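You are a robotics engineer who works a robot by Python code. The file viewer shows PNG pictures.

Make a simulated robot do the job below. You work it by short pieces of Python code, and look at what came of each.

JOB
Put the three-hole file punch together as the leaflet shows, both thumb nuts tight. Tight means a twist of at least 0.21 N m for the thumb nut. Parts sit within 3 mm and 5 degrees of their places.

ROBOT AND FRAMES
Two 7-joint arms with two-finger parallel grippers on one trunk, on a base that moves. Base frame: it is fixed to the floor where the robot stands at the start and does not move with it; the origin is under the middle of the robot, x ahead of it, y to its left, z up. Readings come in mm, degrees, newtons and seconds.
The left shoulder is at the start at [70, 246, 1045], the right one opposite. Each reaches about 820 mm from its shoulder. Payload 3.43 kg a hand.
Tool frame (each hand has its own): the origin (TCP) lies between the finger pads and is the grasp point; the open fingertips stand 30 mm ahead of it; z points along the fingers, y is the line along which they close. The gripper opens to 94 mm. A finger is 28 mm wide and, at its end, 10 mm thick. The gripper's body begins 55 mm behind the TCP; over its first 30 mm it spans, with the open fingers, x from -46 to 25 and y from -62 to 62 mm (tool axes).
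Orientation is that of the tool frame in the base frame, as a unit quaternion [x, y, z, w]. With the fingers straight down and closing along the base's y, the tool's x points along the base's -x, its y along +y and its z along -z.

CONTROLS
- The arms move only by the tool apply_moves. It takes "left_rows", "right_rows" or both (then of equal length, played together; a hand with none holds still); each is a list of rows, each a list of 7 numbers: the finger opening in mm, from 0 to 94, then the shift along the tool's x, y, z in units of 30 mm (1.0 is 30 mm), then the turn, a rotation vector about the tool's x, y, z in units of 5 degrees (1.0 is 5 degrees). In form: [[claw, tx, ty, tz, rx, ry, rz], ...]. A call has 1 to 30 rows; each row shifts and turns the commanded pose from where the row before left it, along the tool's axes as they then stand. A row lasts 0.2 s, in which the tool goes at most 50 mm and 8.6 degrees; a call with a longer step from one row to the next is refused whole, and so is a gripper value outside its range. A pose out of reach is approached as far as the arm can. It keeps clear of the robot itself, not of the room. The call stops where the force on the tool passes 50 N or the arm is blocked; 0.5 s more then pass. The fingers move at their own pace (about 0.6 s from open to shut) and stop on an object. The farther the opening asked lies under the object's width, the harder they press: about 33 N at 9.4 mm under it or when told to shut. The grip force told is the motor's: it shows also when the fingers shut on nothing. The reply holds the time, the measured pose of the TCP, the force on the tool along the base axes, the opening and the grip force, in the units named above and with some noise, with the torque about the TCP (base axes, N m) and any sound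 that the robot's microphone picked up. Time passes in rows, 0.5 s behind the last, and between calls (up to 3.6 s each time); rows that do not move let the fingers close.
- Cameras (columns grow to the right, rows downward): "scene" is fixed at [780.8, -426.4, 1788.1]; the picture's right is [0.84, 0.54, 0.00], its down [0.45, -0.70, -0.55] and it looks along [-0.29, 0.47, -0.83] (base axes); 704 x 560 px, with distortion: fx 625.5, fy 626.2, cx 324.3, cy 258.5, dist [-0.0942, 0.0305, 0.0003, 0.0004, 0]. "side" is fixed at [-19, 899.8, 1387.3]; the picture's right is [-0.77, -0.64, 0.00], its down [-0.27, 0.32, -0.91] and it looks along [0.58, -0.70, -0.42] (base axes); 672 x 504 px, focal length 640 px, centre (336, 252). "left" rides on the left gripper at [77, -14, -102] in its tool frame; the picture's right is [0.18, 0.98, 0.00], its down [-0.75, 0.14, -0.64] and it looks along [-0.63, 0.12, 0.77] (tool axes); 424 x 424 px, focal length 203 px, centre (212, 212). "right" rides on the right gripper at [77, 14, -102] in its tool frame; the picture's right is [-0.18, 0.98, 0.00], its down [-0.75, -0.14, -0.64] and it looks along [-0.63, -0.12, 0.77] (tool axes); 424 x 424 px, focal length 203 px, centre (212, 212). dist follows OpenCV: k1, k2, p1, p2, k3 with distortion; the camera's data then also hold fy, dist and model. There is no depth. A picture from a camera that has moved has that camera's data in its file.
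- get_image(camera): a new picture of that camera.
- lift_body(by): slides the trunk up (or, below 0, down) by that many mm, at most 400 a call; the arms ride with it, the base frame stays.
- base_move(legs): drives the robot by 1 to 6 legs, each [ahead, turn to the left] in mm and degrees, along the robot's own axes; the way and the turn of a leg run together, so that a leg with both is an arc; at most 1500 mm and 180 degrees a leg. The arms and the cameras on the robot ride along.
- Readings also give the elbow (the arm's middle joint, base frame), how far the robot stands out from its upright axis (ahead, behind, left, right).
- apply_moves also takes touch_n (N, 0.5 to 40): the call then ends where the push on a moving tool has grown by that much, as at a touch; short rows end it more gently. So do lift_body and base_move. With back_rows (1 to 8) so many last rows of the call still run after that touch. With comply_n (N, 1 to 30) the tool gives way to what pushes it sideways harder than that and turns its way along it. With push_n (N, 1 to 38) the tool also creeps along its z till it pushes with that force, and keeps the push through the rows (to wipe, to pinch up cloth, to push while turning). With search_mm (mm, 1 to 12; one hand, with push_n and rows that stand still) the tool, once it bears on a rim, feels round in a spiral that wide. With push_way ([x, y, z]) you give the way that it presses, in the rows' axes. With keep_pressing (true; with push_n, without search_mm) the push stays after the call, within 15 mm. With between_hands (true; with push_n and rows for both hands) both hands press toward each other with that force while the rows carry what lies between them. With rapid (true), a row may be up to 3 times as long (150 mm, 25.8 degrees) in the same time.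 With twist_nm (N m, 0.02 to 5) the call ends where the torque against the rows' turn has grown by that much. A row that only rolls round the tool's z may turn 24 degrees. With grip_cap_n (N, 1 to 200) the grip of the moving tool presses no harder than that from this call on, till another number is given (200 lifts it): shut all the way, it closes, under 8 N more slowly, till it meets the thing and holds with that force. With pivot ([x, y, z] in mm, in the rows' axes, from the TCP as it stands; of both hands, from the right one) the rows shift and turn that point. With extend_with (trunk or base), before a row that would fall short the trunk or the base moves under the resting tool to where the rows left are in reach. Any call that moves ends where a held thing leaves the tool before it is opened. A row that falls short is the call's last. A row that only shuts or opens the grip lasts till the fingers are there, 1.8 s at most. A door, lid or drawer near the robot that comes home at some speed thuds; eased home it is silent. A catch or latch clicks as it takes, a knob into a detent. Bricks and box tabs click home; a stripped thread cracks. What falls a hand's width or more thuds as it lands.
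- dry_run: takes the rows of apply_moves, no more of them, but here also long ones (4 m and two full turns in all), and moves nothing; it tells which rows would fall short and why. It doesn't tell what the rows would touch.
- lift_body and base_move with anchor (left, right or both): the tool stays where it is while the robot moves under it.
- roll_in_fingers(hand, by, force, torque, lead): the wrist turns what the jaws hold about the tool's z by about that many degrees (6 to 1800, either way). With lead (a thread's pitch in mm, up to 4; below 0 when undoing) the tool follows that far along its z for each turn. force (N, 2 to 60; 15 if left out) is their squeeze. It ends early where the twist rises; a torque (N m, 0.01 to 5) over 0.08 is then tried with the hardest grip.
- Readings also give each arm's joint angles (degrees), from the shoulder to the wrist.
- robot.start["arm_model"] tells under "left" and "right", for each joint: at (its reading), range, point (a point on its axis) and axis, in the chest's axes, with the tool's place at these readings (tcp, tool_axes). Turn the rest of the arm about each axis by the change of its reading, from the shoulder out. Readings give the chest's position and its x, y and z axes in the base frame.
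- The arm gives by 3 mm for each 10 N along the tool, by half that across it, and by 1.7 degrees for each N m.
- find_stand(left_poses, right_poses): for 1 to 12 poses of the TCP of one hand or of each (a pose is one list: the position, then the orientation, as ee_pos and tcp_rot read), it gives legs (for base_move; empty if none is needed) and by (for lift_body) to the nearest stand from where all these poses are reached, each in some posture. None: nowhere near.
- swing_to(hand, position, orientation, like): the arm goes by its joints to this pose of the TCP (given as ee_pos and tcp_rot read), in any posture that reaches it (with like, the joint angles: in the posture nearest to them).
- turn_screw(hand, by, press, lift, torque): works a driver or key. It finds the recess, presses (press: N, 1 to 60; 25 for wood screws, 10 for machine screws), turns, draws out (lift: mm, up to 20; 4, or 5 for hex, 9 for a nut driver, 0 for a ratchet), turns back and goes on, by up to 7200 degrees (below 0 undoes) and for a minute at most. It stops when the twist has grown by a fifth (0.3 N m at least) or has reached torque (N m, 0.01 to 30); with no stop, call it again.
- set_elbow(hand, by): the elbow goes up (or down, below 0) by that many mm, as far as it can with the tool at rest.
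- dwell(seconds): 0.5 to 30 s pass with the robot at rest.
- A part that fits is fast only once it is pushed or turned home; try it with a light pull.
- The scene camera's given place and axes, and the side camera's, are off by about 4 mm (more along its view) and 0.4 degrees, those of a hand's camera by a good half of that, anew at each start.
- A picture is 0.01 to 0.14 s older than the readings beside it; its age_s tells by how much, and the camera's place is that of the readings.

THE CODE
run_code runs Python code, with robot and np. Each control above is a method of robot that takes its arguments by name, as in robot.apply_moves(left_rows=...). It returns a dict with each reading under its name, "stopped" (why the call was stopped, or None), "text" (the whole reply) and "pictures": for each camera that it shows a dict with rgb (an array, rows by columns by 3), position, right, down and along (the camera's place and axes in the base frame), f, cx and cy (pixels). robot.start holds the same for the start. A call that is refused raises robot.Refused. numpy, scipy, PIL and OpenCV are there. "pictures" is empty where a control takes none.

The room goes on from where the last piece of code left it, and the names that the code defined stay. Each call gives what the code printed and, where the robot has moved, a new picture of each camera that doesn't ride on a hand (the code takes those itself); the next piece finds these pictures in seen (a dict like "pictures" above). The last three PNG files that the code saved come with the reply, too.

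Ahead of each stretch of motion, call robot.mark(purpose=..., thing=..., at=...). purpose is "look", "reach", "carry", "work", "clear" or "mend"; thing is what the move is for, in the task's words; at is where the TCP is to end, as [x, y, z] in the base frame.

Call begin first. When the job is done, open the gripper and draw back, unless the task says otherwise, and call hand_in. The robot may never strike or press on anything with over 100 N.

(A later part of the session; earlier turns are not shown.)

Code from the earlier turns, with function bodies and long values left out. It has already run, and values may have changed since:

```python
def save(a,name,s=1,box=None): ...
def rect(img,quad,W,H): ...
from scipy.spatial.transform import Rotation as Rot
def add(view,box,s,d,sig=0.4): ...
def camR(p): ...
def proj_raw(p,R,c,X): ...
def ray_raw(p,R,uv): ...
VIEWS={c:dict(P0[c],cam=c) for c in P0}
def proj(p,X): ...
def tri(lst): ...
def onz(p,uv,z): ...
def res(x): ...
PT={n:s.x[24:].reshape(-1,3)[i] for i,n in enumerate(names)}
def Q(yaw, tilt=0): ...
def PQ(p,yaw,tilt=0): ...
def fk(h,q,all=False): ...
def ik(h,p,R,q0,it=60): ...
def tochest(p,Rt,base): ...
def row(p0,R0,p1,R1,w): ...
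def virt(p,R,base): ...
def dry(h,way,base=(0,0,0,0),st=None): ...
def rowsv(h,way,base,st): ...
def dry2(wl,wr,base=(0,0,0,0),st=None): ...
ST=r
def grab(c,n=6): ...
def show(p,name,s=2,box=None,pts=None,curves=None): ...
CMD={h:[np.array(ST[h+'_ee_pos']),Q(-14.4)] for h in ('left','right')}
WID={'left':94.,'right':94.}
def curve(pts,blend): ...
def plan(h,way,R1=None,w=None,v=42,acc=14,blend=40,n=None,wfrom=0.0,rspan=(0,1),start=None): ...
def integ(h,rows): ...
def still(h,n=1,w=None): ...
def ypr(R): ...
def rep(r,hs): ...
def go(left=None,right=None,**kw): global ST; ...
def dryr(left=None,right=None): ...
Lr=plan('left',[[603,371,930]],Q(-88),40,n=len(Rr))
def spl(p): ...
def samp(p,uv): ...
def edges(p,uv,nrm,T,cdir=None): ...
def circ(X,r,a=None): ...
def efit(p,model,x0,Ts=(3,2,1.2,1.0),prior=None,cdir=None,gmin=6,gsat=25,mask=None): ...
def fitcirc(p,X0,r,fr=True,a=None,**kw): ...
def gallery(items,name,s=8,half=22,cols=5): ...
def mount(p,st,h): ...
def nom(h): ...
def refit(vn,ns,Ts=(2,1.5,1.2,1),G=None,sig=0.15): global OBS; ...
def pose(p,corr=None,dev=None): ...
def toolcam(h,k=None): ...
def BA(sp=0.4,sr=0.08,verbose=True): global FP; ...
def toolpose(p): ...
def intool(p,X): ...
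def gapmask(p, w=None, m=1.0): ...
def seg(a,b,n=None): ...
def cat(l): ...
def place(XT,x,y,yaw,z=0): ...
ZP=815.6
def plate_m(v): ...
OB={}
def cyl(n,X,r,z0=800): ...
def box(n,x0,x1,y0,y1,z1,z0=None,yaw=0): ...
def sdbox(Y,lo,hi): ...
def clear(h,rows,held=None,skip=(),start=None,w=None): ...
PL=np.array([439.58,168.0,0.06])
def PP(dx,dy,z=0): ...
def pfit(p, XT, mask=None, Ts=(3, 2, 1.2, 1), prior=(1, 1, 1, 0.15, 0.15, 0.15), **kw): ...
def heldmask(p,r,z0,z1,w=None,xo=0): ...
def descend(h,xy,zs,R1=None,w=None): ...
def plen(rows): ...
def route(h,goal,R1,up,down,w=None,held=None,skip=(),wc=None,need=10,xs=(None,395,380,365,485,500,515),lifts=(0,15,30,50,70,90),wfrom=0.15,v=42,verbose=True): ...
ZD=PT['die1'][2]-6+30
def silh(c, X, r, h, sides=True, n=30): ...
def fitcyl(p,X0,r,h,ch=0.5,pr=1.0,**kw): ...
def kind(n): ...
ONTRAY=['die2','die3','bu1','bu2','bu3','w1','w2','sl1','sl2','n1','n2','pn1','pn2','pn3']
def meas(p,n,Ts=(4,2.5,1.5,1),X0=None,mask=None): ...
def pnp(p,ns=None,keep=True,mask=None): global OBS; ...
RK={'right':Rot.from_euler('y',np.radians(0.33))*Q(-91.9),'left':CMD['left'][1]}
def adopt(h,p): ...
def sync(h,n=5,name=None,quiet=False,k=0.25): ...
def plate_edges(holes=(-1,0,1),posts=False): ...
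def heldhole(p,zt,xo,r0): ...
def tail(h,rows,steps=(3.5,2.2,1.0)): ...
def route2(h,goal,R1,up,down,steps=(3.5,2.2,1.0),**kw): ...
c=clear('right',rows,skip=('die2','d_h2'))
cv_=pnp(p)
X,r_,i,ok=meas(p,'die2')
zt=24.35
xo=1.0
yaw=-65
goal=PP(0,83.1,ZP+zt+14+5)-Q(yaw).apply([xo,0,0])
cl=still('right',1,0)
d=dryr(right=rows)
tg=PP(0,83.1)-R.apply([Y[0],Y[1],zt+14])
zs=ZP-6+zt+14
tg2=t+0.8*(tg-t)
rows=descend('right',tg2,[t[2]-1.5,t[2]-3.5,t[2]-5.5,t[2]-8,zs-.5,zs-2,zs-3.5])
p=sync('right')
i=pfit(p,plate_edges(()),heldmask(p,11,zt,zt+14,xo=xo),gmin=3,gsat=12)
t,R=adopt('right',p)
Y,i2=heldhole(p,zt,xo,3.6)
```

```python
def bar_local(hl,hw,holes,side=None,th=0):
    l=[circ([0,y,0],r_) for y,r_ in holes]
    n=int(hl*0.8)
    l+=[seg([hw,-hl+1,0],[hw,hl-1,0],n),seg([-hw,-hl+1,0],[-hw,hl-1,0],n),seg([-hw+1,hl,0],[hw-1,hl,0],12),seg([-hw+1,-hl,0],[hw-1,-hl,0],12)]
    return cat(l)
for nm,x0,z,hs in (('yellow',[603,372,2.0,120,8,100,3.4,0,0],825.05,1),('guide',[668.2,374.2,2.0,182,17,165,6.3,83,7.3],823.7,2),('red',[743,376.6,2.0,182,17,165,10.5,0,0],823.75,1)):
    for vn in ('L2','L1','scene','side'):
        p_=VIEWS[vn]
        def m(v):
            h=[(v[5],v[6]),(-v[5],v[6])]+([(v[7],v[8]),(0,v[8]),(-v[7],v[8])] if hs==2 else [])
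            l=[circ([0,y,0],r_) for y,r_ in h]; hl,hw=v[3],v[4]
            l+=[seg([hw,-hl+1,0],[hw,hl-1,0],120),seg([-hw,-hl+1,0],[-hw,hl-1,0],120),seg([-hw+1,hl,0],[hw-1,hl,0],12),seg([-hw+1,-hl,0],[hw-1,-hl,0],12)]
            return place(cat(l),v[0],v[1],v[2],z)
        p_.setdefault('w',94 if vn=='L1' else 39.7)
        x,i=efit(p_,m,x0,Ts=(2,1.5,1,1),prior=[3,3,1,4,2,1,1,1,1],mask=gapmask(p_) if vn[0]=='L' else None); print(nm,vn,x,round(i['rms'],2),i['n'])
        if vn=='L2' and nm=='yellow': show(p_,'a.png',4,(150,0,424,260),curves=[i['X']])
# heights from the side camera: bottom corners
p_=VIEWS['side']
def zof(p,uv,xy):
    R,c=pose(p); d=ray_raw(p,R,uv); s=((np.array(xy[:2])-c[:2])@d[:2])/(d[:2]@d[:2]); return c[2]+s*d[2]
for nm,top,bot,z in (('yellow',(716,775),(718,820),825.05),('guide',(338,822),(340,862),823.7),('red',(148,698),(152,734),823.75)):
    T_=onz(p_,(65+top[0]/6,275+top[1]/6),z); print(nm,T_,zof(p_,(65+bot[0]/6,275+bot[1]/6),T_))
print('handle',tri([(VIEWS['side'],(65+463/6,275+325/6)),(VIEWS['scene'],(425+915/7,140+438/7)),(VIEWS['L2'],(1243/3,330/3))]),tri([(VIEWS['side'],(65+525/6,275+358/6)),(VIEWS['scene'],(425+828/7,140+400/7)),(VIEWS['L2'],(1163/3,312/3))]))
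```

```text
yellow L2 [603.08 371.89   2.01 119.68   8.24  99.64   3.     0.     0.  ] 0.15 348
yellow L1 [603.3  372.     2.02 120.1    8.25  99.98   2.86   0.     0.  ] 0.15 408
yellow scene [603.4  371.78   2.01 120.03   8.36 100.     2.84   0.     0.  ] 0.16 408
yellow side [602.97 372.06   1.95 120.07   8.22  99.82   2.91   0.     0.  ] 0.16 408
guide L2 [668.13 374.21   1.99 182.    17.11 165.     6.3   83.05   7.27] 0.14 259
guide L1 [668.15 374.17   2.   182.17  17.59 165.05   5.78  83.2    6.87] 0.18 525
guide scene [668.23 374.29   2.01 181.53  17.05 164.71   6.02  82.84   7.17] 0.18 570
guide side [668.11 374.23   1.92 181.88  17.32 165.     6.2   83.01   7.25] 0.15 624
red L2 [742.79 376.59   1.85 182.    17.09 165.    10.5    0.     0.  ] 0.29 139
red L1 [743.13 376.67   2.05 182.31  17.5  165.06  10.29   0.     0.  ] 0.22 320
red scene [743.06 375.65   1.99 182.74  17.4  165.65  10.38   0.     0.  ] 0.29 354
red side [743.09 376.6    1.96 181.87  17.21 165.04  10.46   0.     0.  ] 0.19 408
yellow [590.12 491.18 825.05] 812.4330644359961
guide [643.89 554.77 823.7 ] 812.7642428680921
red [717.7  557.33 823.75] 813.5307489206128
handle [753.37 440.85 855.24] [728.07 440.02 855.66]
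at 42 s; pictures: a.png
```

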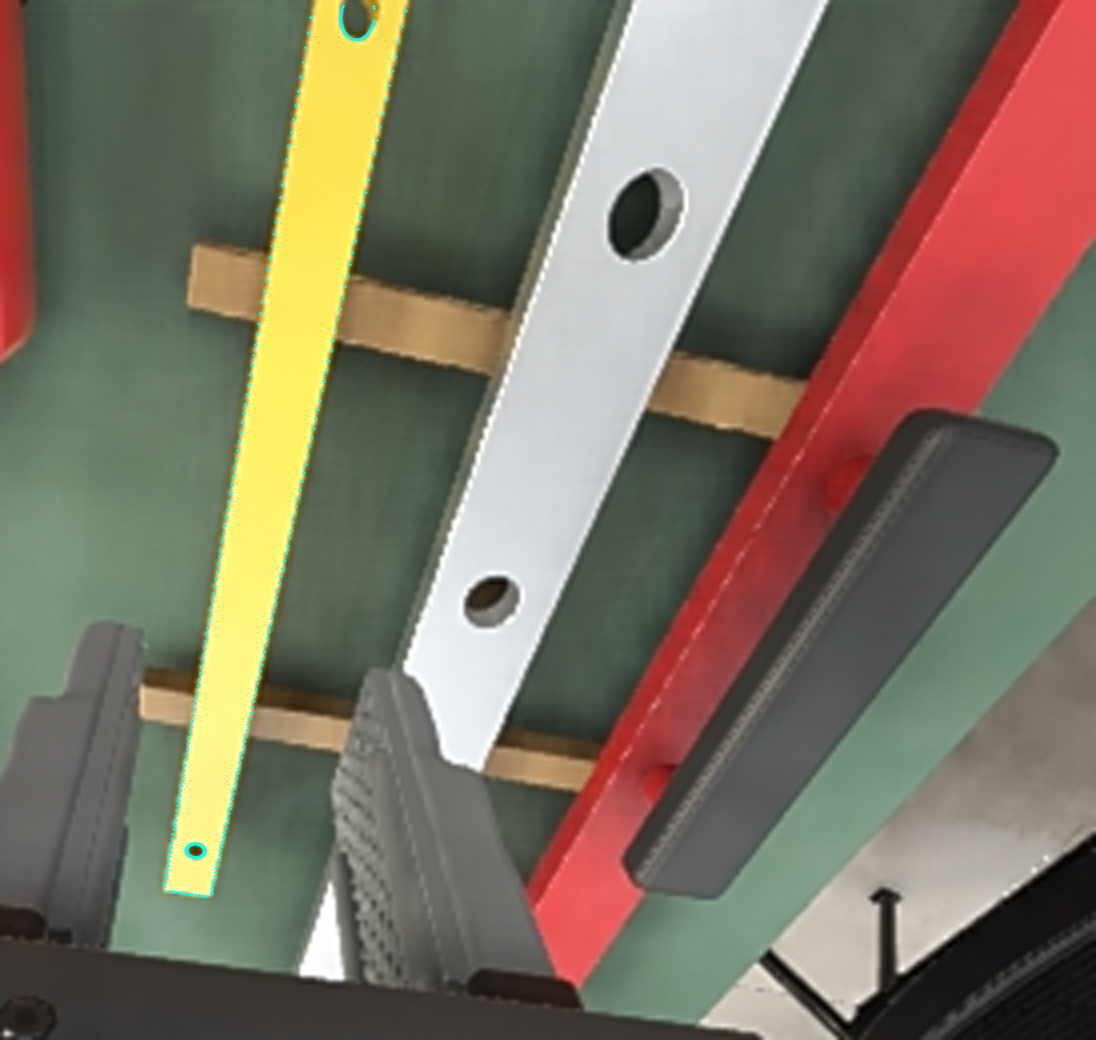

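```python
cyl('d_h3',PP(0,83.1,823.6),11,815)
YB=np.array([603.15,371.95,2.0]); GB=np.array([668.15,374.2,2.0]); RB=np.array([743.05,376.6,2.0])
def BP(B,dx,dy,z): return np.r_[B[:2],z]+Rot.from_euler('z',B[2],degrees=True).apply([dx,dy,0])
box('guide',GB[0]-17,GB[0]+17,GB[1]-182,GB[1]+182,823.7,yaw=2); box('red',RB[0]-17,RB[0]+17,RB[1]-182,RB[1]+182,823.7,yaw=2); box('handle',RB[0]-14,RB[0]+14,RB[1]-65,RB[1]+65,856,844,yaw=2)
print('bin',tri([(VIEWS['scene'],(462,145)),(VIEWS['L1'],(1100/3,355/3))]),onz(VIEWS['L2'],(440/3,265/3),836),onz(VIEWS['L1'],(920/3,375/3),836),onz(VIEWS['L1'],(940/3,128/3),836))
box('bin',388,522,385,500,838)
WID['right']=30; yaw=-80
Rr=still('right',1)+route2('right',[*PT['w1'][:2],PT['w1'][2]-8+30],Q(yaw),35,45,w=38,skip=('w1','d_h3','strip','p2'),need=10,xs=(None,395,380,365,500,515))
print(clear('right',Rr,skip=('w1','d_h3')))
RK['left']=CMD['left'][1]
g=BP(YB,0,22,825.05-9.5+30)
Lr=tail('left',plan('left',[g+[0,0,40],g+[0,0,6.7]],Q(-88),30,v=22,acc=8,blend=25))
Lr=still('left',len(Rr)-len(Lr))+Lr
print(clear('left',Lr)); d=dryr(Lr,Rr); print(d); assert 'every' in d
robot.mark(purpose='reach',thing='yellow paper stop bar (left) and first spacer (right)',at=[602,394,846])
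r=go(Lr,Rr)
pr=sync('right'); cvr=pnp(pr); X,r_,i,ok=meas(pr,'w1'); print(intool(pr,X))
show(pr,'a.png',3,(0,0,424,280),curves=cvr)
p=sync('left')
YE=lambda: bar_local(120,8.15,[(100,3.05),(-100,3.05)])
GE=lambda: bar_local(182,17.1,[(165,6.3),(-165,6.3),(83.05,7.27),(0,7.27),(-83.05,7.27)])
RE=lambda: bar_local(182,17.1,[(165,10.5),(-165,10.5)])
i=pfit(p,cat([place(YE(),*YB,825.05),place(GE(),*GB,823.7)]),gapmask(p)); t,R=adopt('left',p); print(t,ypr(R),intool(p,BP(YB,0,0,825.05)))
show(p,'b.png',3,(0,0,424,280),curves=[i['X']])
```

```text
bin [530.04 508.98 831.3 ] [538.23 405.61 836.  ] [535.89 401.15 836.  ] [413.35 383.1  836.  ]
Traceback (most recent call last):
  File "code38", line 9, in <module>
    Rr=still('right',1)+route2('right',[*PT['w1'][:2],PT['w1'][2]-8+30],Q(yaw),35,45,w=38,skip=('w1','d_h3','strip','p2'),need=10,xs=(None,395,380,365,500,515))
                        ~~~~~~^^^^^^^^^^^^^^^^^^^^^^^^^^^^^^^^^^^^^^^^^^^^^^^^^^^^^^^^^^^^^^^^^^^^^^^^^^^^^^^^^^^^^^^^^^^^^^^^^^^^^^^^^^^^^^^^^^^^^^^^^^^^^^^^^^
  File "code34", line 8, in route2
    return tail(h,route(h,g,R1,up,down-sum(steps),**kw),steps)
                  ~~~~~^^^^^^^^^^^^^^^^^^^^^^^^^^^^^^^^
  File "code27", line 29, in route
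    if verbose: print('route',round(best[0]),len(best[1]),'rows',best[2],np.round(best[3]).tolist())
                                    ~~~~^^^
TypeError: 'NoneType' object is not subscriptable
at 42 s; pictures: none, as the robot has not moved
```

```python
def clear(h,rows,held=None,skip=(),start=None,w=None,taper=None):
    p,R=start or CMD[h]; best={}; pa=p.copy(); pb=p.copy(); Rb=R
    for r_ in rows: pb=pb+Rb.apply(np.array(r_[1:4])*30); Rb=Rb*Rot.from_rotvec(np.radians(np.array(r_[4:7])*5))
    ns=[n for n in OB if n not in skip]; A=np.vstack([OB[n] for n in ns]); lab=np.concatenate([[k]*len(OB[n]) for k,n in enumerate(ns)])
    for j,r_ in enumerate(rows):
        dp=R.apply(np.array(r_[1:4])*6)
        for s in range(5):
            p=p+dp; R=R*Rot.from_rotvec(np.radians(np.array(r_[4:7])))
            k_=np.linalg.norm(A[:,:2]-p[:2],axis=1)<(230 if held is not None and held[1][0]>50 else 150)
            if not k_.any(): continue
            Y=R.inv().apply(A[k_]-p); ww=(w if w is not None else max(r_[0],20))/2; Ya=Y.copy(); Ya[:,1]=np.abs(Y[:,1])
            D={'finger':np.minimum(sdbox(Ya,[-14,ww,10],[14,ww+10,30]),sdbox(Ya,[-15,ww,-55],[15,ww+17,12])),'body':sdbox(Y,[-46,-66,-140],[25,66,-55]),'cam':np.linalg.norm(Y-[82,14 if h=='right' else -14,-108],axis=1)-30}
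            if held is not None: D['held']=sdbox(Y,*held)
            bonus=0 if taper is None else max(0,taper-2.5-0.5*min(np.linalg.norm((p-pa)[:2]),np.linalg.norm((p-pb)[:2])))
            for k,d in D.items():
                m=d.argmin()
                if k not in best or d[m]+bonus<best[k][0]: best[k]=(round(float(d[m]+bonus),1),ns[lab[k_][m]],j)
    return best
def route(h,goal,R1,up,down,w=None,held=None,skip=(),wc=None,need=11,xs=(None,395,380,365,500,515,530),lifts=(0,15,30,50,70,90),wfrom=0.15,v=42,verbose=True):
    t0=CMD[h][0]; goal=np.array(goal,float); cands=[]
    for dz in lifts:
        z0=t0[2]+up; z1=goal[2]+down; zt=max(z0,z1)+dz
        for xv in xs:
            for mode in (0,1):
                if xv is not None and (t0[1]-2)*(goal[1]-2)>0: continue
                a=[t0[0],t0[1],z0 if mode==0 else zt]; b=[goal[0],goal[1],z1 if mode==0 else zt]
                if xv is None: mid=[] if (dz==0 or mode==1) else [[(a[0]+b[0])/2,(a[1]+b[1])/2,zt]]
                else: mid=[[xv,2,zt]]
                way=[a]+mid+[b,goal]; bl=[0.65*(a[2]-t0[2])]+[90]*len(mid)+[0.65*(b[2]-goal[2])]
                rows=plan(h,way,R1,w,blend=bl,wfrom=wfrom,v=v,rspan=(0.1,0.9)); cands.append((plen(rows),rows,way))
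    cands.sort(key=lambda c:c[0]); worst=None
    for L,rows,way in cands:
        c=clear(h,rows,held,skip,w=wc,taper=need)
        if min(x[0] for x in c.values())>=need:
            if verbose: print('route',round(L),len(rows),'rows',c,np.round(way).tolist())
            return rows
    raise RuntimeError(str(c))
box('bin',408,540,385,512,836)
WID['right']=30; yaw=-80
Rr=still('right',1)+route2('right',[*PT['w1'][:2],PT['w1'][2]-8+30],Q(yaw),35,45,w=37,skip=('w1','d_h3'))
print(clear('right',Rr,skip=('w1','d_h3')))
g=BP(YB,0,22,825.05-9.5+30)
Lr=tail('left',plan('left',[g+[0,0,40],g+[0,0,6.7]],Q(-88),30,v=22,acc=8,blend=25))
Lr=still('left',len(Rr)-len(Lr))+Lr
print(clear('left',Lr)); d=dryr(Lr,Rr); print(d); assert 'every' in d
robot.mark(purpose='reach',thing='yellow paper stop bar (left) and first spacer (right)',at=[602,394,846])
r=go(Lr,Rr)
pr=sync('right'); cvr=pnp(pr); X,r_,i,ok=meas(pr,'w1'); print(intool(pr,X))
show(pr,'a.png',3,(0,0,424,280),curves=cvr)
p=sync('left')
YE=lambda: bar_local(120,8.15,[(100,3.05),(-100,3.05)])
GE=lambda: bar_local(182,17.1,[(165,6.3),(-165,6.3),(83.05,7.27),(0,7.27),(-83.05,7.27)])
RE=lambda: bar_local(182,17.1,[(165,10.5),(-165,10.5)])
i=pfit(p,cat([place(YE(),*YB,825.05),place(GE(),*GB,823.7)]),gapmask(p)); t,R=adopt('left',p); print(t,ypr(R),intool(p,BP(YB,0,0,825.05)))
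show(p,'b.png',3,(0,0,424,280),curves=[i['X']])
```

```text
route 541 16 rows {'finger': (12.3, 'strip', 0), 'body': (30.0, 'post1', 7), 'cam': (26.6, 'post2', 0)} [[440.0, 250.0, 883.0], [365.0, 2.0, 888.0], [427.0, -224.0, 888.0], [427.0, -224.0, 850.0]]
{'finger': (3.8, 'strip', 1), 'body': (30.0, 'post1', 8), 'cam': (16.3, 'post2', 0)}
{'finger': (18.8, 'guide', 19), 'body': (64.5, 'bin', 19), 'cam': (96.1, 'bin', 19)}
every row is in reach
t 46.7 stopped: None {}
  left pos [604.5, 393.4, 844.4] cmd [602.38 393.94 845.55] yaw/tilt [-87.89  -0.32  -0.01] F [0.4, -0.1, -0.7] T [0.01, -0.02, 0.02] w 29.9 g 0.1 q [128.  40.  36.  91. -38. -77. -21.]
  right pos [425.3, -224.0, 843.3] cmd [ 426.77 -224.26  843.41] yaw/tilt [-79.7    0.15   0.18] F [0.2, 0.2, 0.6] T [0.0, 0.02, -0.02] w 37.1 g 0.1 q [ 106.   63.   69.   93.   66.   99. -117.]
  text: ["left joints allow a turn about the tool's z of: [170.0, -250.0]", "right joints allow a turn about the tool's z of: [290.0, -50.0]"]
r13 fused [ 425.9  -223.55  843.22] [-79.72   0.18   0.12] diff to cmd [-0.87  0.7  -0.19] cam-read [ 1.2   0.89 -0.16]
 pnp dev [-0.25 -0.22  0.11 -0.01  0.02  0.  ] [('w1', np.float64(6.4), [0.0, 0.1]), ('w2', np.float64(6.4), [0.0, -0.0])]
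 true [ 425.62 -223.8   843.35] [-79.72   0.16   0.1 ]
[-1.38  1.16 21.94]
l14 fused [603.47 393.29 845.64] [-87.93  -0.29  -0.09] diff to cmd [ 1.09 -0.64  0.09] cam-read [-2.06 -0.21  2.49]
 pfit dev [-1.05  0.74 -0.76 -0.19 -0.43 -0.11] rms 0.24 415
[603.04 393.67 845.26] [-88.05   0.14  -0.28] [-21.61  -0.67  20.32]
at 47 s; pictures: scene, side, a.png, b.png
```

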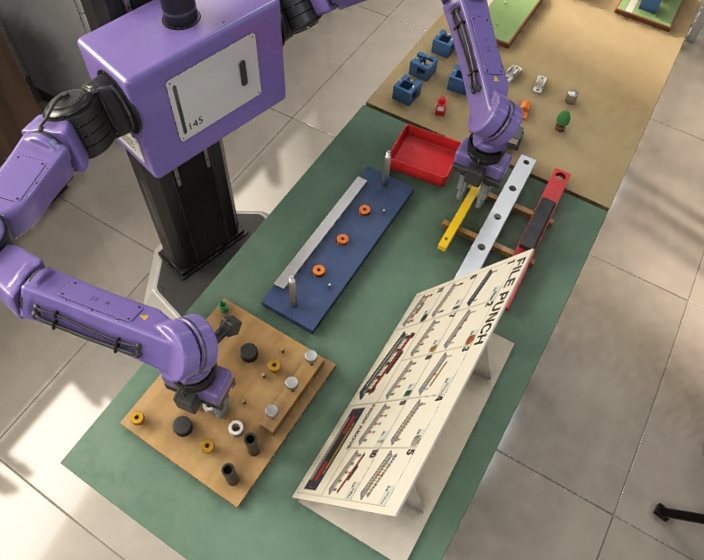

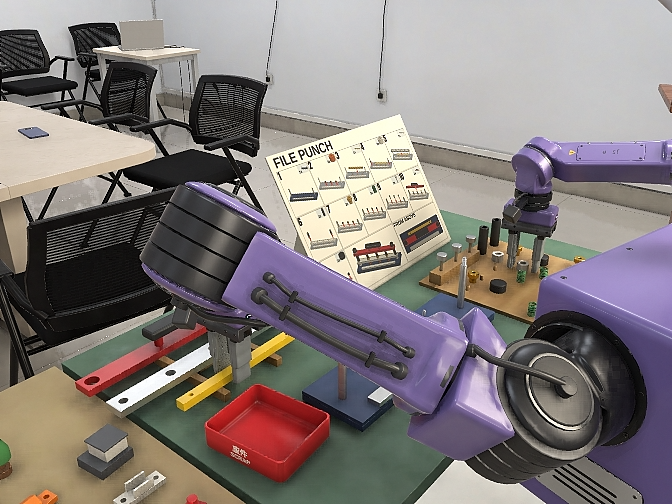

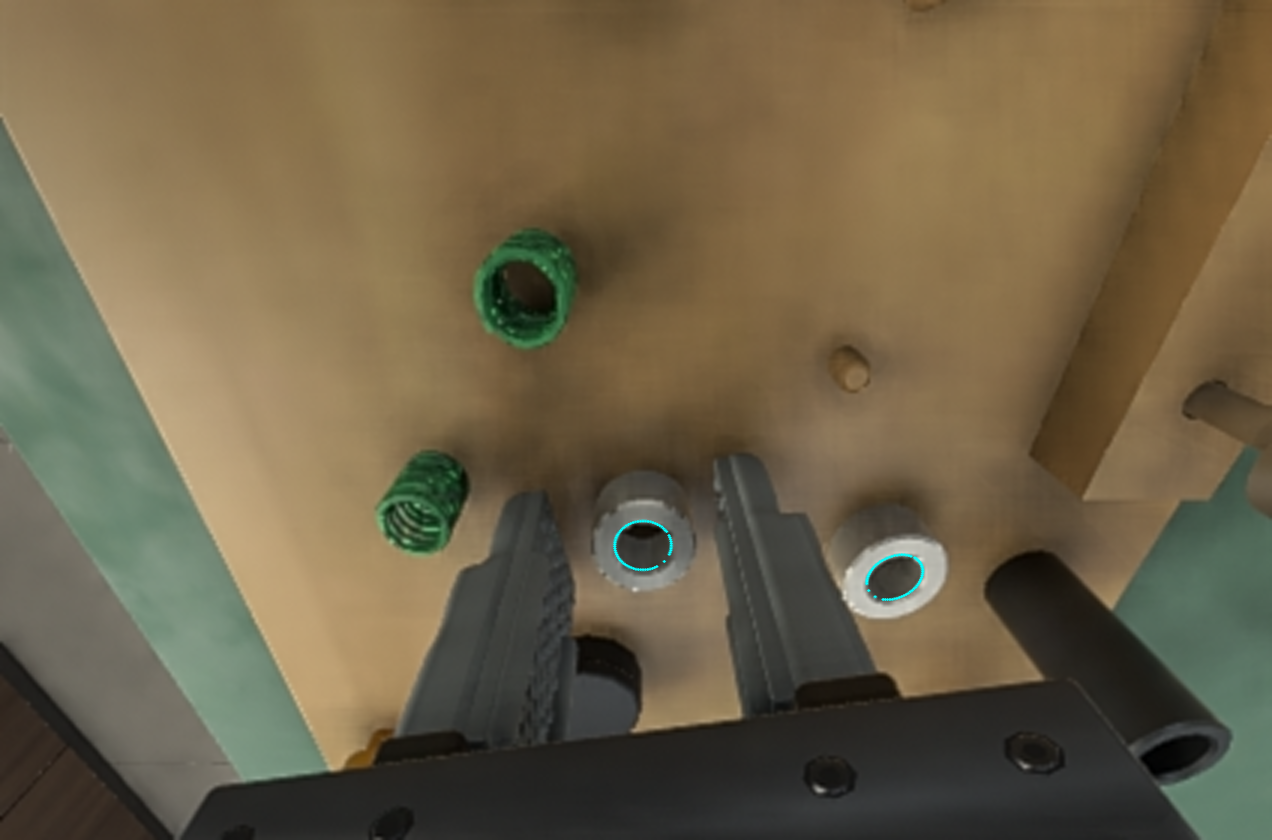

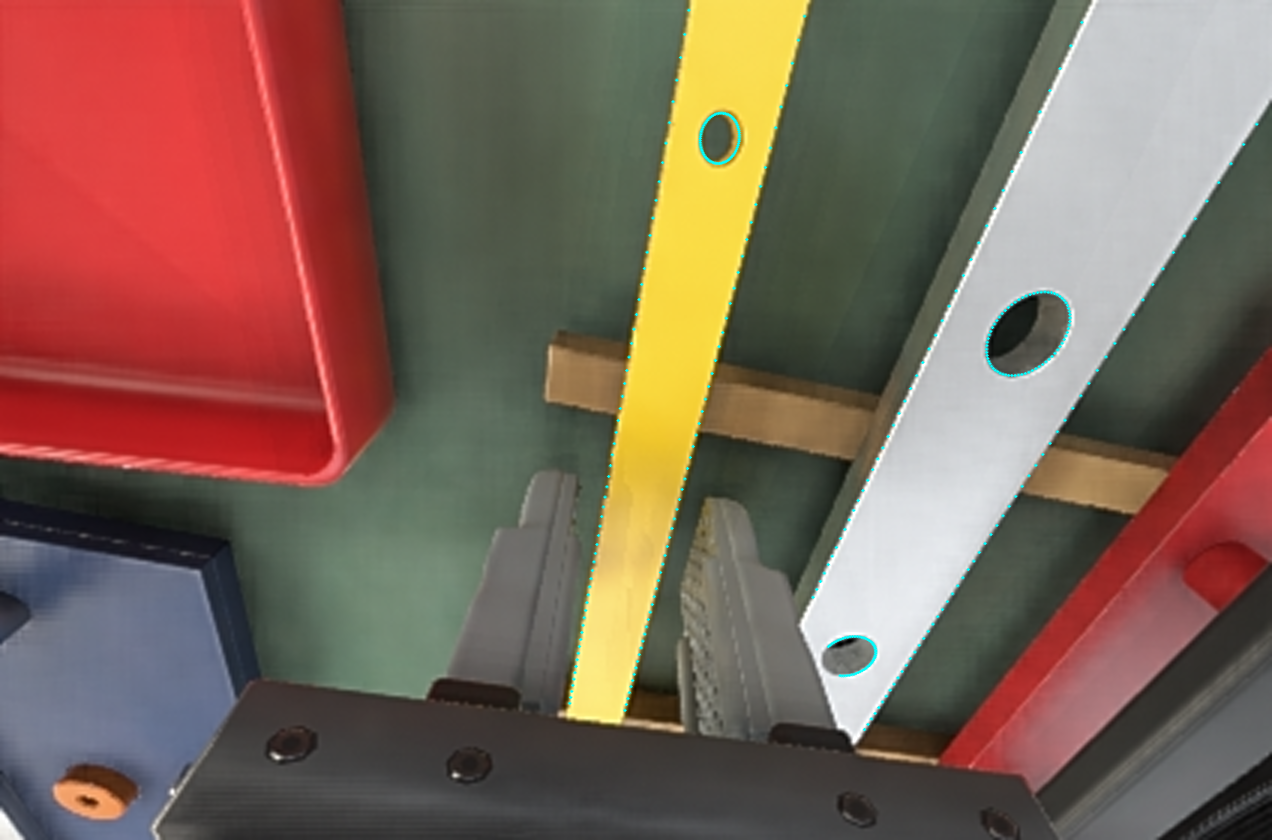

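```python
zt=20.32; xo=-21.6; yaw=-90+PL[2]
goal=PP(33.9,0,826+4+zt+13)-Q(yaw).apply([xo,0,0])
cl=still('left',1,0); WID['left']=0
hb=([xo-120,-8,zt],[xo+120,8,zt+13])
rows=cl+route2('left',goal,Q(yaw),40,25,held=hb,wc=16,need=11,xs=(None,))
d=dryr(left=rows); print(d); assert 'every' in d
robot.mark(purpose='carry',thing='yellow paper stop bar',at=[473,190,849])
r=go(left=rows,grip_cap_n=35)
def boxmask(p,lo,hi):
    g=gapmask(p); t,R=toolpose(p); c=toolcam(p['cam'])[1]
    def f(X,uv):
        ok=g(X,uv); Y=R.inv().apply(X-t)
        for s in np.linspace(0.3,0.995,90): ok[sdbox(c+(Y-c)*s,lo,hi)<1.2]=0
        return ok
    return f
def die_edges(): return cat([circ(PP(0,k*83.1,823.8),3.7) for k in (-1,0,1)])
p=sync('left'); i=pfit(p,plate_edges(()),boxmask(p,*hb),gmin=4,gsat=15); t,R=adopt('left',p); print(t,ypr(R))
def heldbar(p,E,zt,xo,prior=(3,2,1.,.3,.2)):
    t,R=toolpose(p); X,Tn=E
    Rl=Rot.from_matrix([[0,1,0],[1,0,0],[0,0,-1]])  # bar axes in the tool frame
    def fr(v): return t+R.apply([v[0],v[1],v[3]]),R*Rot.from_euler('zy',[v[2],v[4]],degrees=True)*Rl
    o,Rb=fr([xo,0,0,zt,0]); Xw=o+Rb.apply(X); uv=proj(p,Xw); k=(gapmask(p)(Xw,uv)>0)&(uv>2).all(1)&(uv<422).all(1)&((Xw-pose(p)[1])@pose(p)[0][:,2]>20)
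    def m(v): o,Rb=fr(v); return o+Rb.apply(X[k]),Rb.apply(Tn[k])
    v,i=efit(p,m,[xo,0,0,zt,0],prior=prior); o,Rb=fr(v); print(' held bar',v,round(i['rms'],2),i['n'],'centre',o,'yaw/pitch/roll',Rb.as_euler('ZXY',degrees=True)); return o,Rb,v,i
o,Rb,v,i2=heldbar(p,YE(),zt,xo)
print('holes',o+Rb.apply([0,100,-13]),o+Rb.apply([0,-100,-13]),'pins',PP(33.9,100),PP(33.9,-100),PT['p2'],PT['p1'])
show(p,'a.png',3,(0,0,424,280),curves=[i['X'],i2['X']],pts=[PT['p2']]); show(p,'b.png',12,(205,10,275,85),pts=[PT['p2']])
```

```text
route 281 10 rows {'finger': (26.2, 'd_h2', 9), 'body': (42.7, 'post2', 5), 'cam': (64.0, 'post2', 7), 'held': (17.2, 'bin', 4)} [[603.0, 394.0, 885.0], [473.0, 190.0, 888.0], [473.0, 190.0, 870.0]]
every row is in reach
t 50.0 stopped: None {}
  left pos [473.2, 190.2, 865.6] cmd [473.46 189.64 863.32] yaw/tilt [-89.68   0.    -0.32] F [0.0, 0.7, -0.2] T [0.0, 0.0, 0.03] w 15.2 g 33.0 q [130.  14.  46. 100. -32. -68.   3.]
  text: ["left joints allow a turn about the tool's z of: [230.0, -150.0]"]
l15 fused [473.   190.21 865.05] [-89.75   0.02  -0.26] diff to cmd [-0.46  0.58  1.73] cam-read [-0.4   0.03 -1.09]
 pfit dev [ 2.7   0.   -0.49  0.19  0.91  0.  ] rms 0.2 171
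[474.09 190.55 864.09] [-89.74  -0.89  -0.08]
 held bar [-21.3   -0.18  -0.09  20.2    0.88] 0.29 139 centre [473.69 169.22 843.92] yaw/pitch/roll [0.33 0.81 0.89]
holes [472.91 269.39 832.34] [474.06  69.41 829.51] pins [473.38 268.04   0.  ] [473.58  68.04   0.  ] [473.49 267.77 825.96] [473.39  67.92 825.98]
at 50 s; pictures: scene, side, a.png, b.png
```

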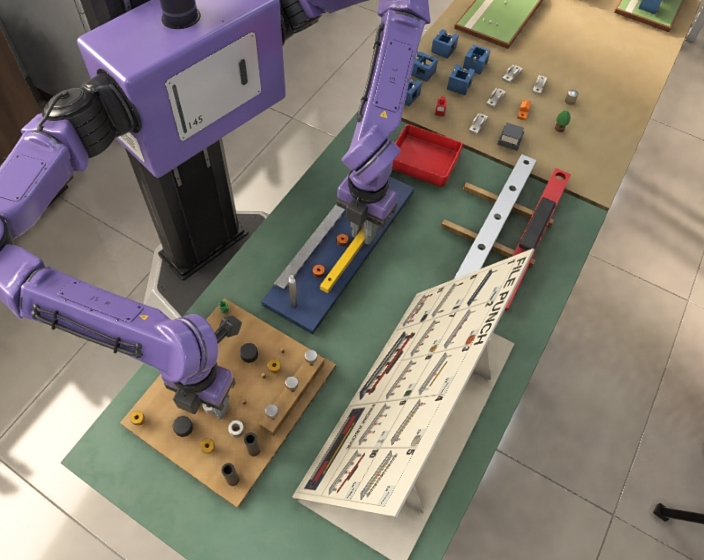

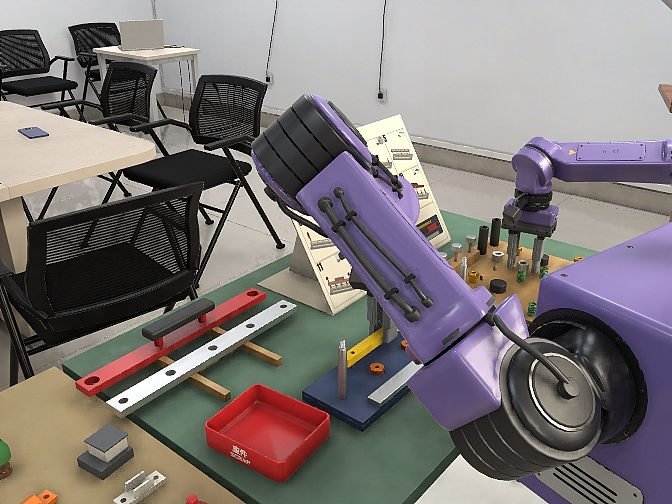

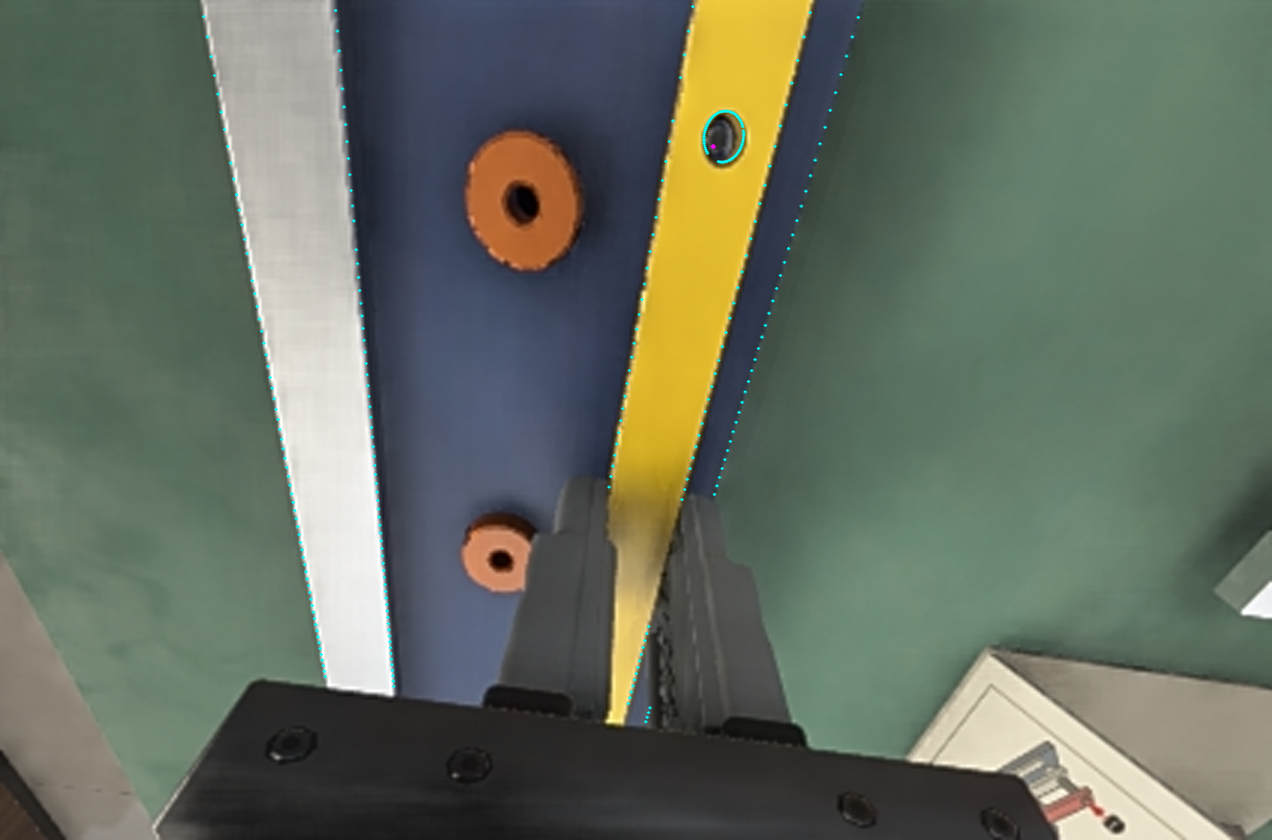

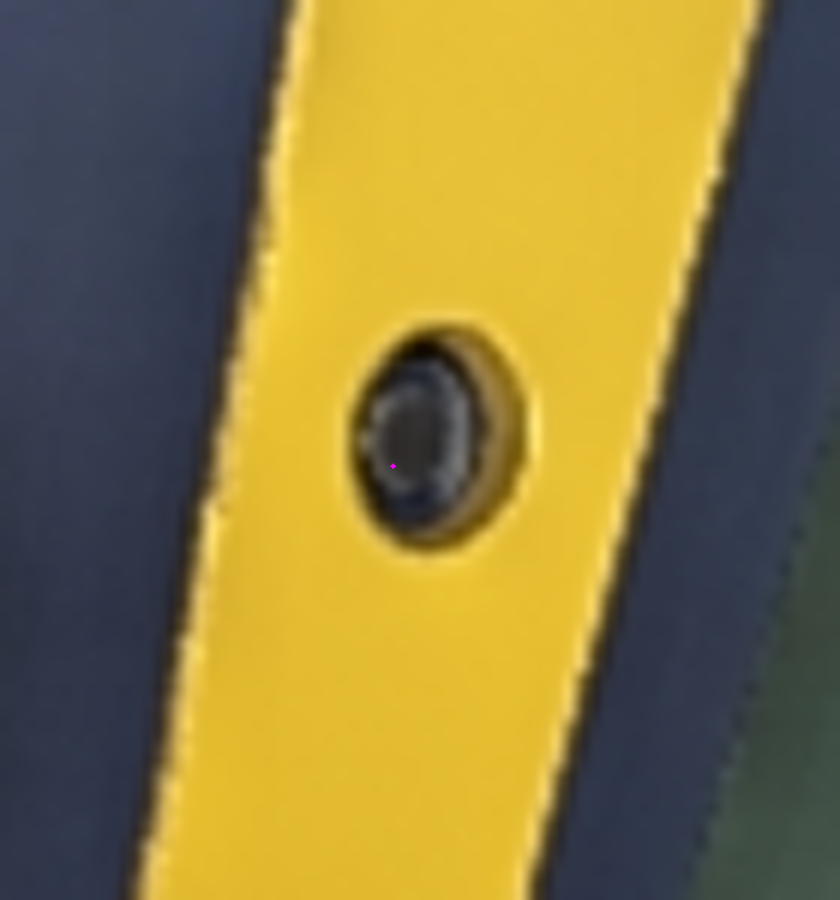

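```python
_pfit=pfit
def pfit(p,XT,mask=None,prior=(.6,.6,.6,.05,.05,.1),**kw): return _pfit(p,XT,mask,prior=prior,**kw)
E=cat([plate_edges(()),circ(PP(0,83.1,823.8),3.6),circ(PP(0,0,823.8),3.6),circ(PP(0,83.1,823.3),10.9)])
i=pfit(p,E,boxmask(p,*hb),gmin=4,gsat=15); t,R=adopt('left',p); print(t,ypr(R))
o,Rb,v,i2=heldbar(p,YE(),zt,xo,prior=(3,2,1,.1,.03))
print('holes',o+Rb.apply([0,100,-13]),o+Rb.apply([0,-100,-13]),'pin seen',onz(p,(205+413/12,10+437/12),826),PP(33.9,100))
sc=grab('scene',6); sd=grab('side',6)
for q,nm in ((sc,'a.png'),(sd,'b.png')):
    x,ii=efit(q,lambda y:place(YE(),y[0],y[1],y[2],o[2]),[o[0],o[1],0.1],Ts=(1.5,1,1),mask=(lambda X,uv:(X[:,1]<165)*1.) if q is sc else (lambda X,uv:(X[:,1]>215)*1.)); print(x,ii['rms'],ii['n'])
    u,v_=proj(q,o)[0]; show(q,nm,8,(u-60,v_-60,u+60,v_+60),curves=[ii['X']])
x,ii=efit(sc,lambda y:place(cat([circ([0,-83.1,8.2],3.6),circ([0,0,8.2],3.6),seg([55,-188,0],[55,-120,0]),seg([-53,-190,0],[53,-190,0]),seg([-32.1,-148,8],[-32.1,0,8]),seg([-54,-148,8],[-54,0,8])]),*y,ZP),PL,Ts=(1.5,1,1)); print('plate in scene',x)
```

```text
pfit dev [ 2.16 -0.64 -0.46  0.01  0.72  0.05] rms 0.35 349
[473.94 189.61 864.4 ] [-89.7   -0.7   -0.25]
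 held bar [-21.3   -0.39   0.05  18.82   0.  ] 0.29 139 centre [473.44 168.23 845.68] yaw/pitch/roll [ 0.25 -0.25  0.7 ]
holes [472.84 268.17 832.25] [473.71  68.17 833.11] pin seen [474.02 267.88 826.  ] [473.38 268.04   0.  ]
[473.93 167.37   0.08] 0.07965255990803055 176
[471.33 170.77   0.27] 0.18605251153748176 139
plate in scene [439.41 168.32   0.11]
at 50 s; pictures: a.png, b.png
```

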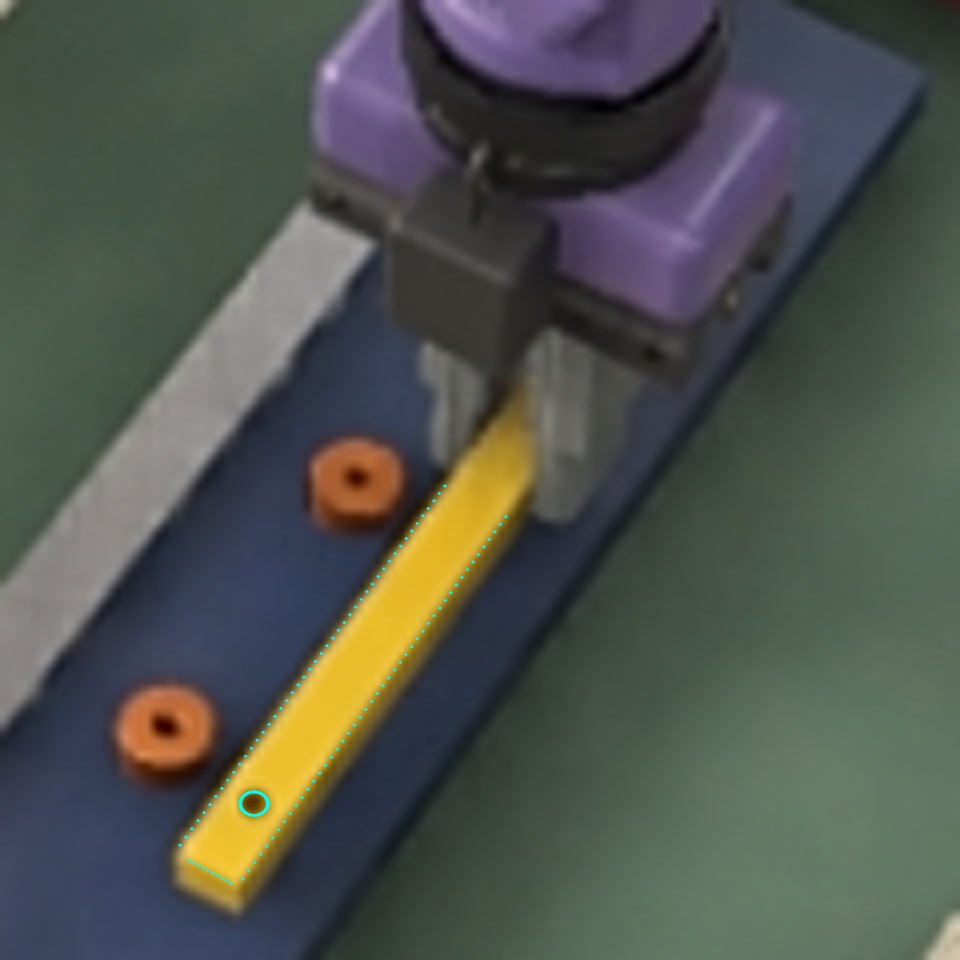

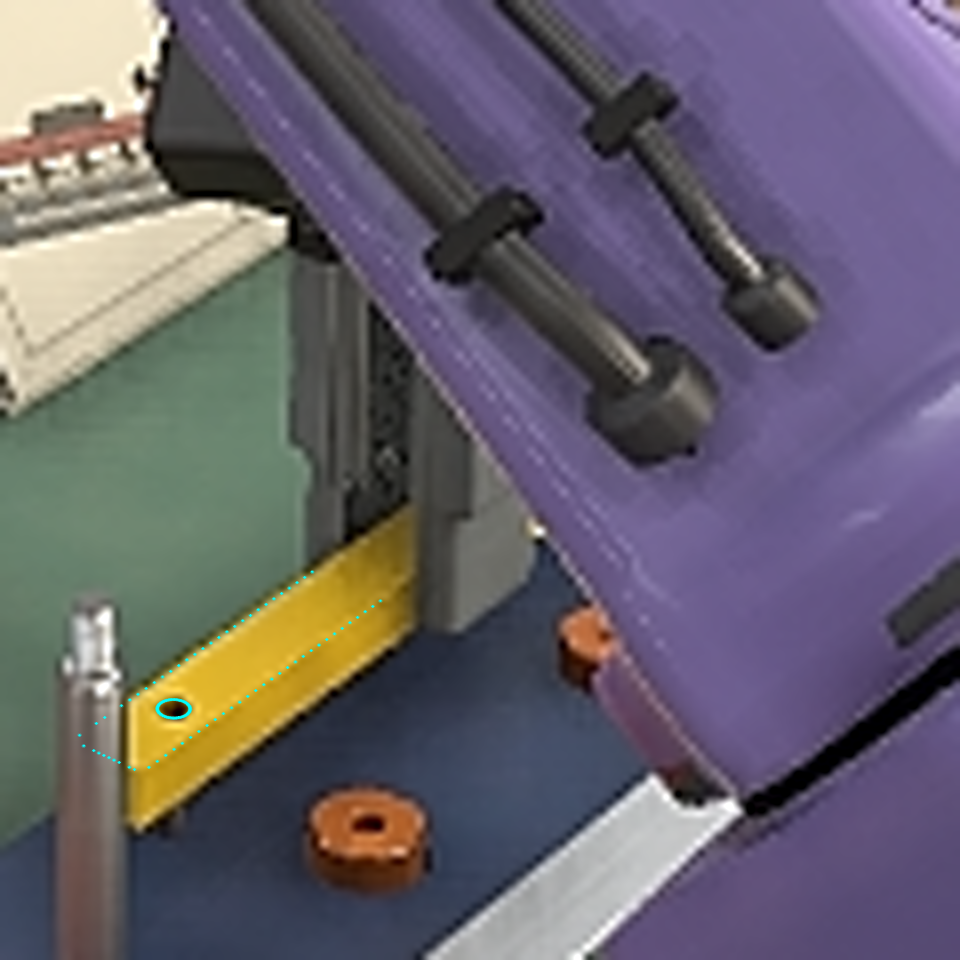

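```python
t=CMD['left'][0]; zs=848.9
rows=descend('left',t+[0.2,0,0],[t[2]-2,t[2]-4.5,t[2]-7,t[2]-10,t[2]-13,zs-.5,zs-2,zs-3.5])
r=go(left=rows,touch_n=6)
p=sync('left'); i=pfit(p,E,boxmask(p,*hb),gmin=4,gsat=15); t,R=adopt('left',p); print(t,ypr(R))
o,Rb,v,i2=heldbar(p,YE(),zt,xo,prior=(3,2,1,.1,.03))
show(p,'a.png',3,(0,0,424,280))
sc=grab('scene',4); u,v_=proj(sc,o)[0]; show(sc,'b.png',8,(u-60,v_-60,u+60,v_+60))
```

```text
t 52.3 stopped: stopped in row 8 (left hand): the force on the tool changed by as much as was asked; the commanded pose now lies on the row's line, as far along as the tool got {}
  left pos [473.9, 189.7, 850.5] cmd [473.9 189.7 850.5] yaw/tilt [-89.84  -0.08  -0.08] F [0.9, -0.3, 0.4] T [0.06, -0.01, -0.04] w 15.2 g 33.4 q [129.  13.  45. 100. -33. -66.   2.]
  text: ["left joints allow a turn about the tool's z of: [230.0, -150.0]", "stopped in row 8 (left hand): the force on the tool changed by as much as was asked; the commanded pose now lies on the row's line, as far along as the tool got"]
l16 fused [474.34 189.74 850.96] [-89.87  -0.08  -0.12] diff to cmd [0.44 0.04 0.46] cam-read [0.89 0.08 0.92]
 pfit dev [ 0.06  0.04 -1.08  0.    0.34  0.08] rms 0.37 326
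[473.9  189.81 849.8 ] [-89.79  -0.42  -0.12]
 held bar [-21.3   -0.37   0.05  18.85   0.  ] 0.3 132 centre [473.47 168.46 831.  ] yaw/pitch/roll [ 0.16 -0.12  0.42]
at 52 s; pictures: scene, side, a.png, b.png
```

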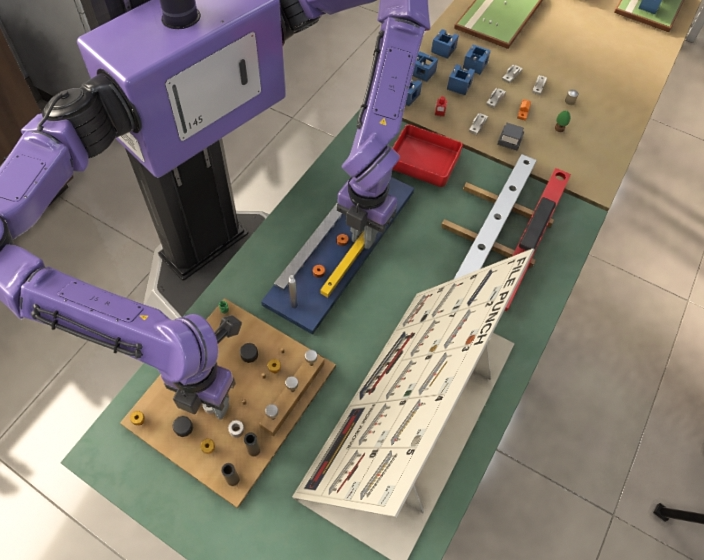

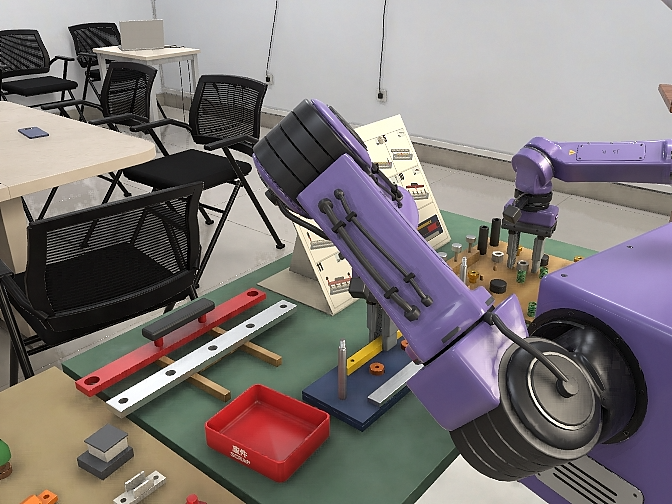

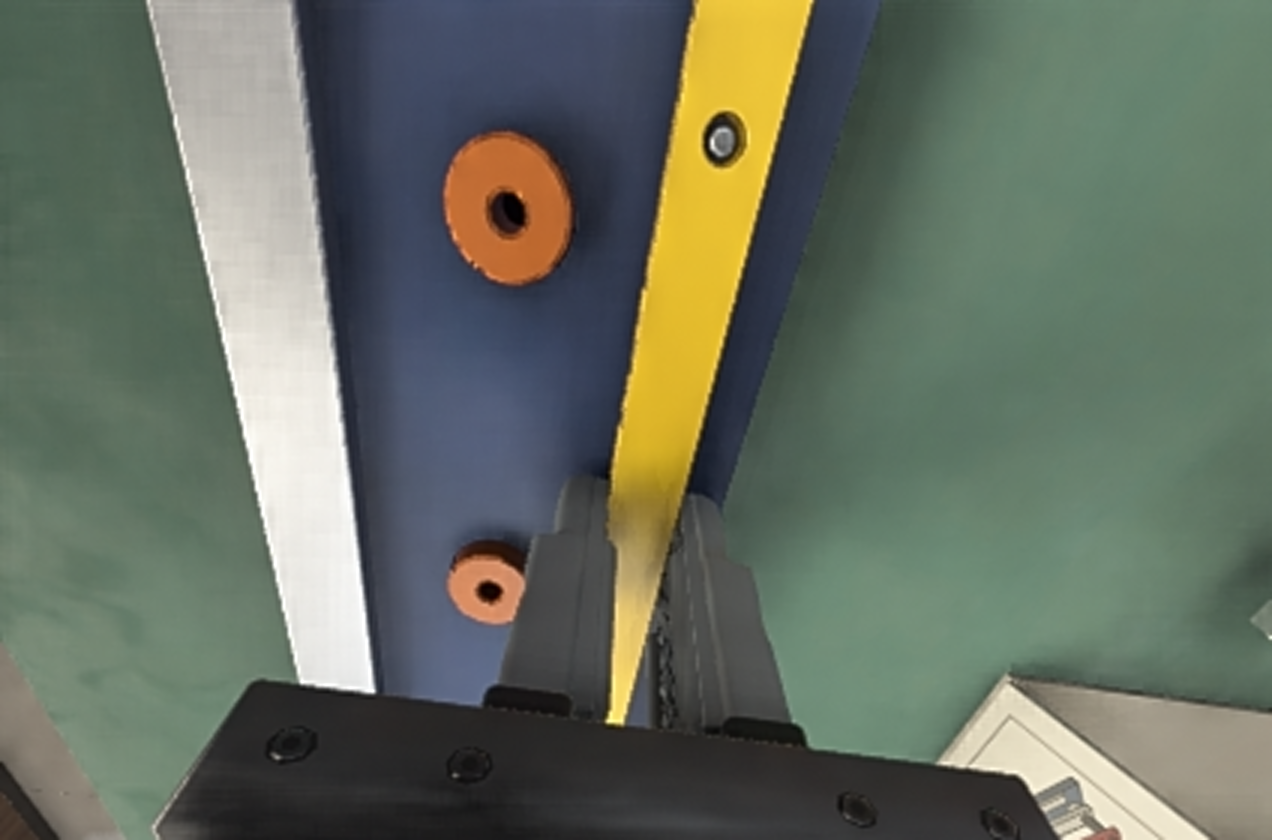

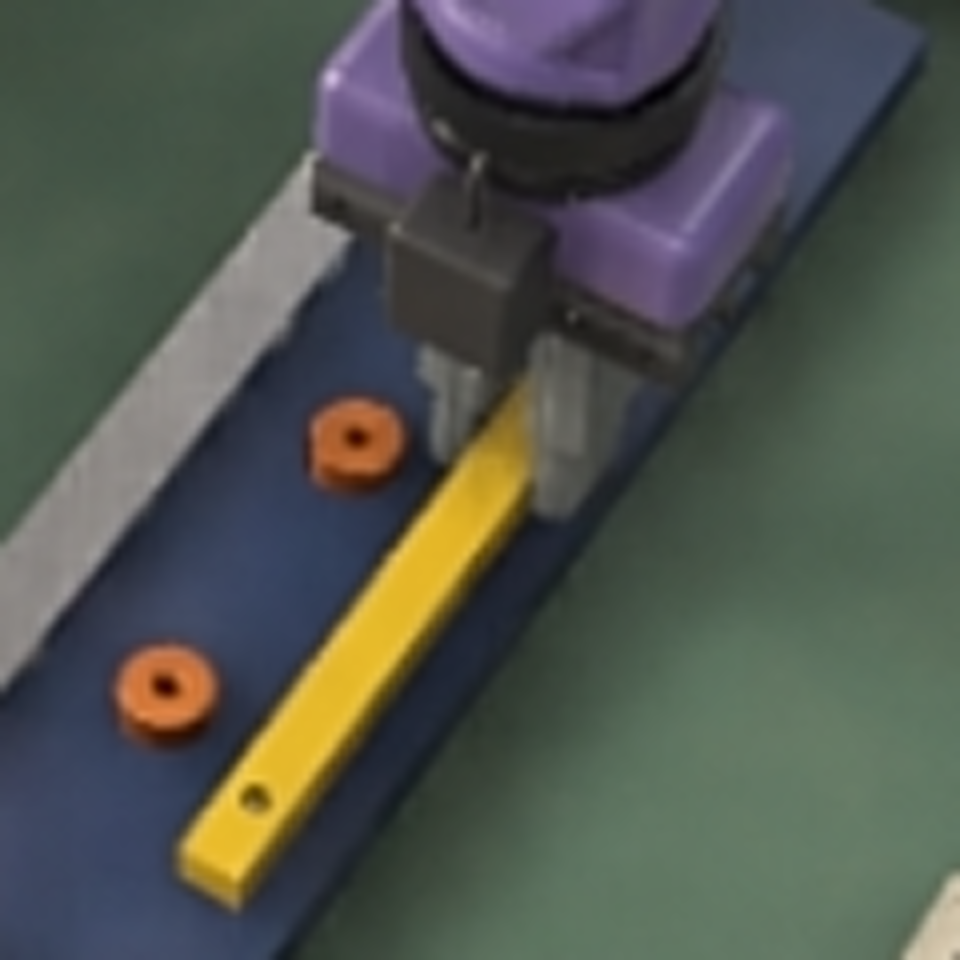

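```python
ONTRAY.remove('w1'); OB.pop('w1'); OB.pop('p1'); OB.pop('p2'); box('yellow',465.4,481.6,48,288,829.6)
WID['left']=23
gL=BP(GB,0,0,823.7-10+30)
Lr=still('left',1)+route2('left',gL,Q(-88),40,45,w=48,skip=('yellow','guide'),xs=(None,))
zt=21.94; xo=-1.4; yaw=-75
P1=PP(0,-165.1); P2=PP(0,165.1); ZPOST=912.5
goal=P1+[0,0,ZPOST+4+zt+16]-Q(yaw).apply([xo,0,0])
cl=still('right',1,0); WID['right']=0
Rr=cl+route2('right',goal,Q(yaw),50,22,held=([-12,-12,zt],[12,12,zt+16]),wc=24,xs=(None,))
d=dryr(Lr,Rr); print(d); assert 'every' in d
print(dry2([(gL,-88)],[([440,2,960],yaw),([440,333,975],-65),([440,333,860],-65)],st=ST))
```

```text
route 323 11 rows {'finger': (12.9, 'd_h2', 0), 'body': (57.9, 'handle', 10), 'cam': (53.6, 'post2', 0)} [[474.0, 190.0, 890.0], [668.0, 374.0, 889.0], [668.0, 374.0, 850.0]]
route 292 10 rows {'finger': (17.4, 'sp3', 0), 'body': (49.3, 'sl1', 0), 'cam': (101.1, 'post1', 4), 'held': (17.2, 'post1', 7)} [[426.0, -224.0, 893.0], [439.0, 4.0, 976.0], [439.0, 4.0, 961.0]]
every row is in reach
every row is in reach
at 52 s; pictures: scene, side
```

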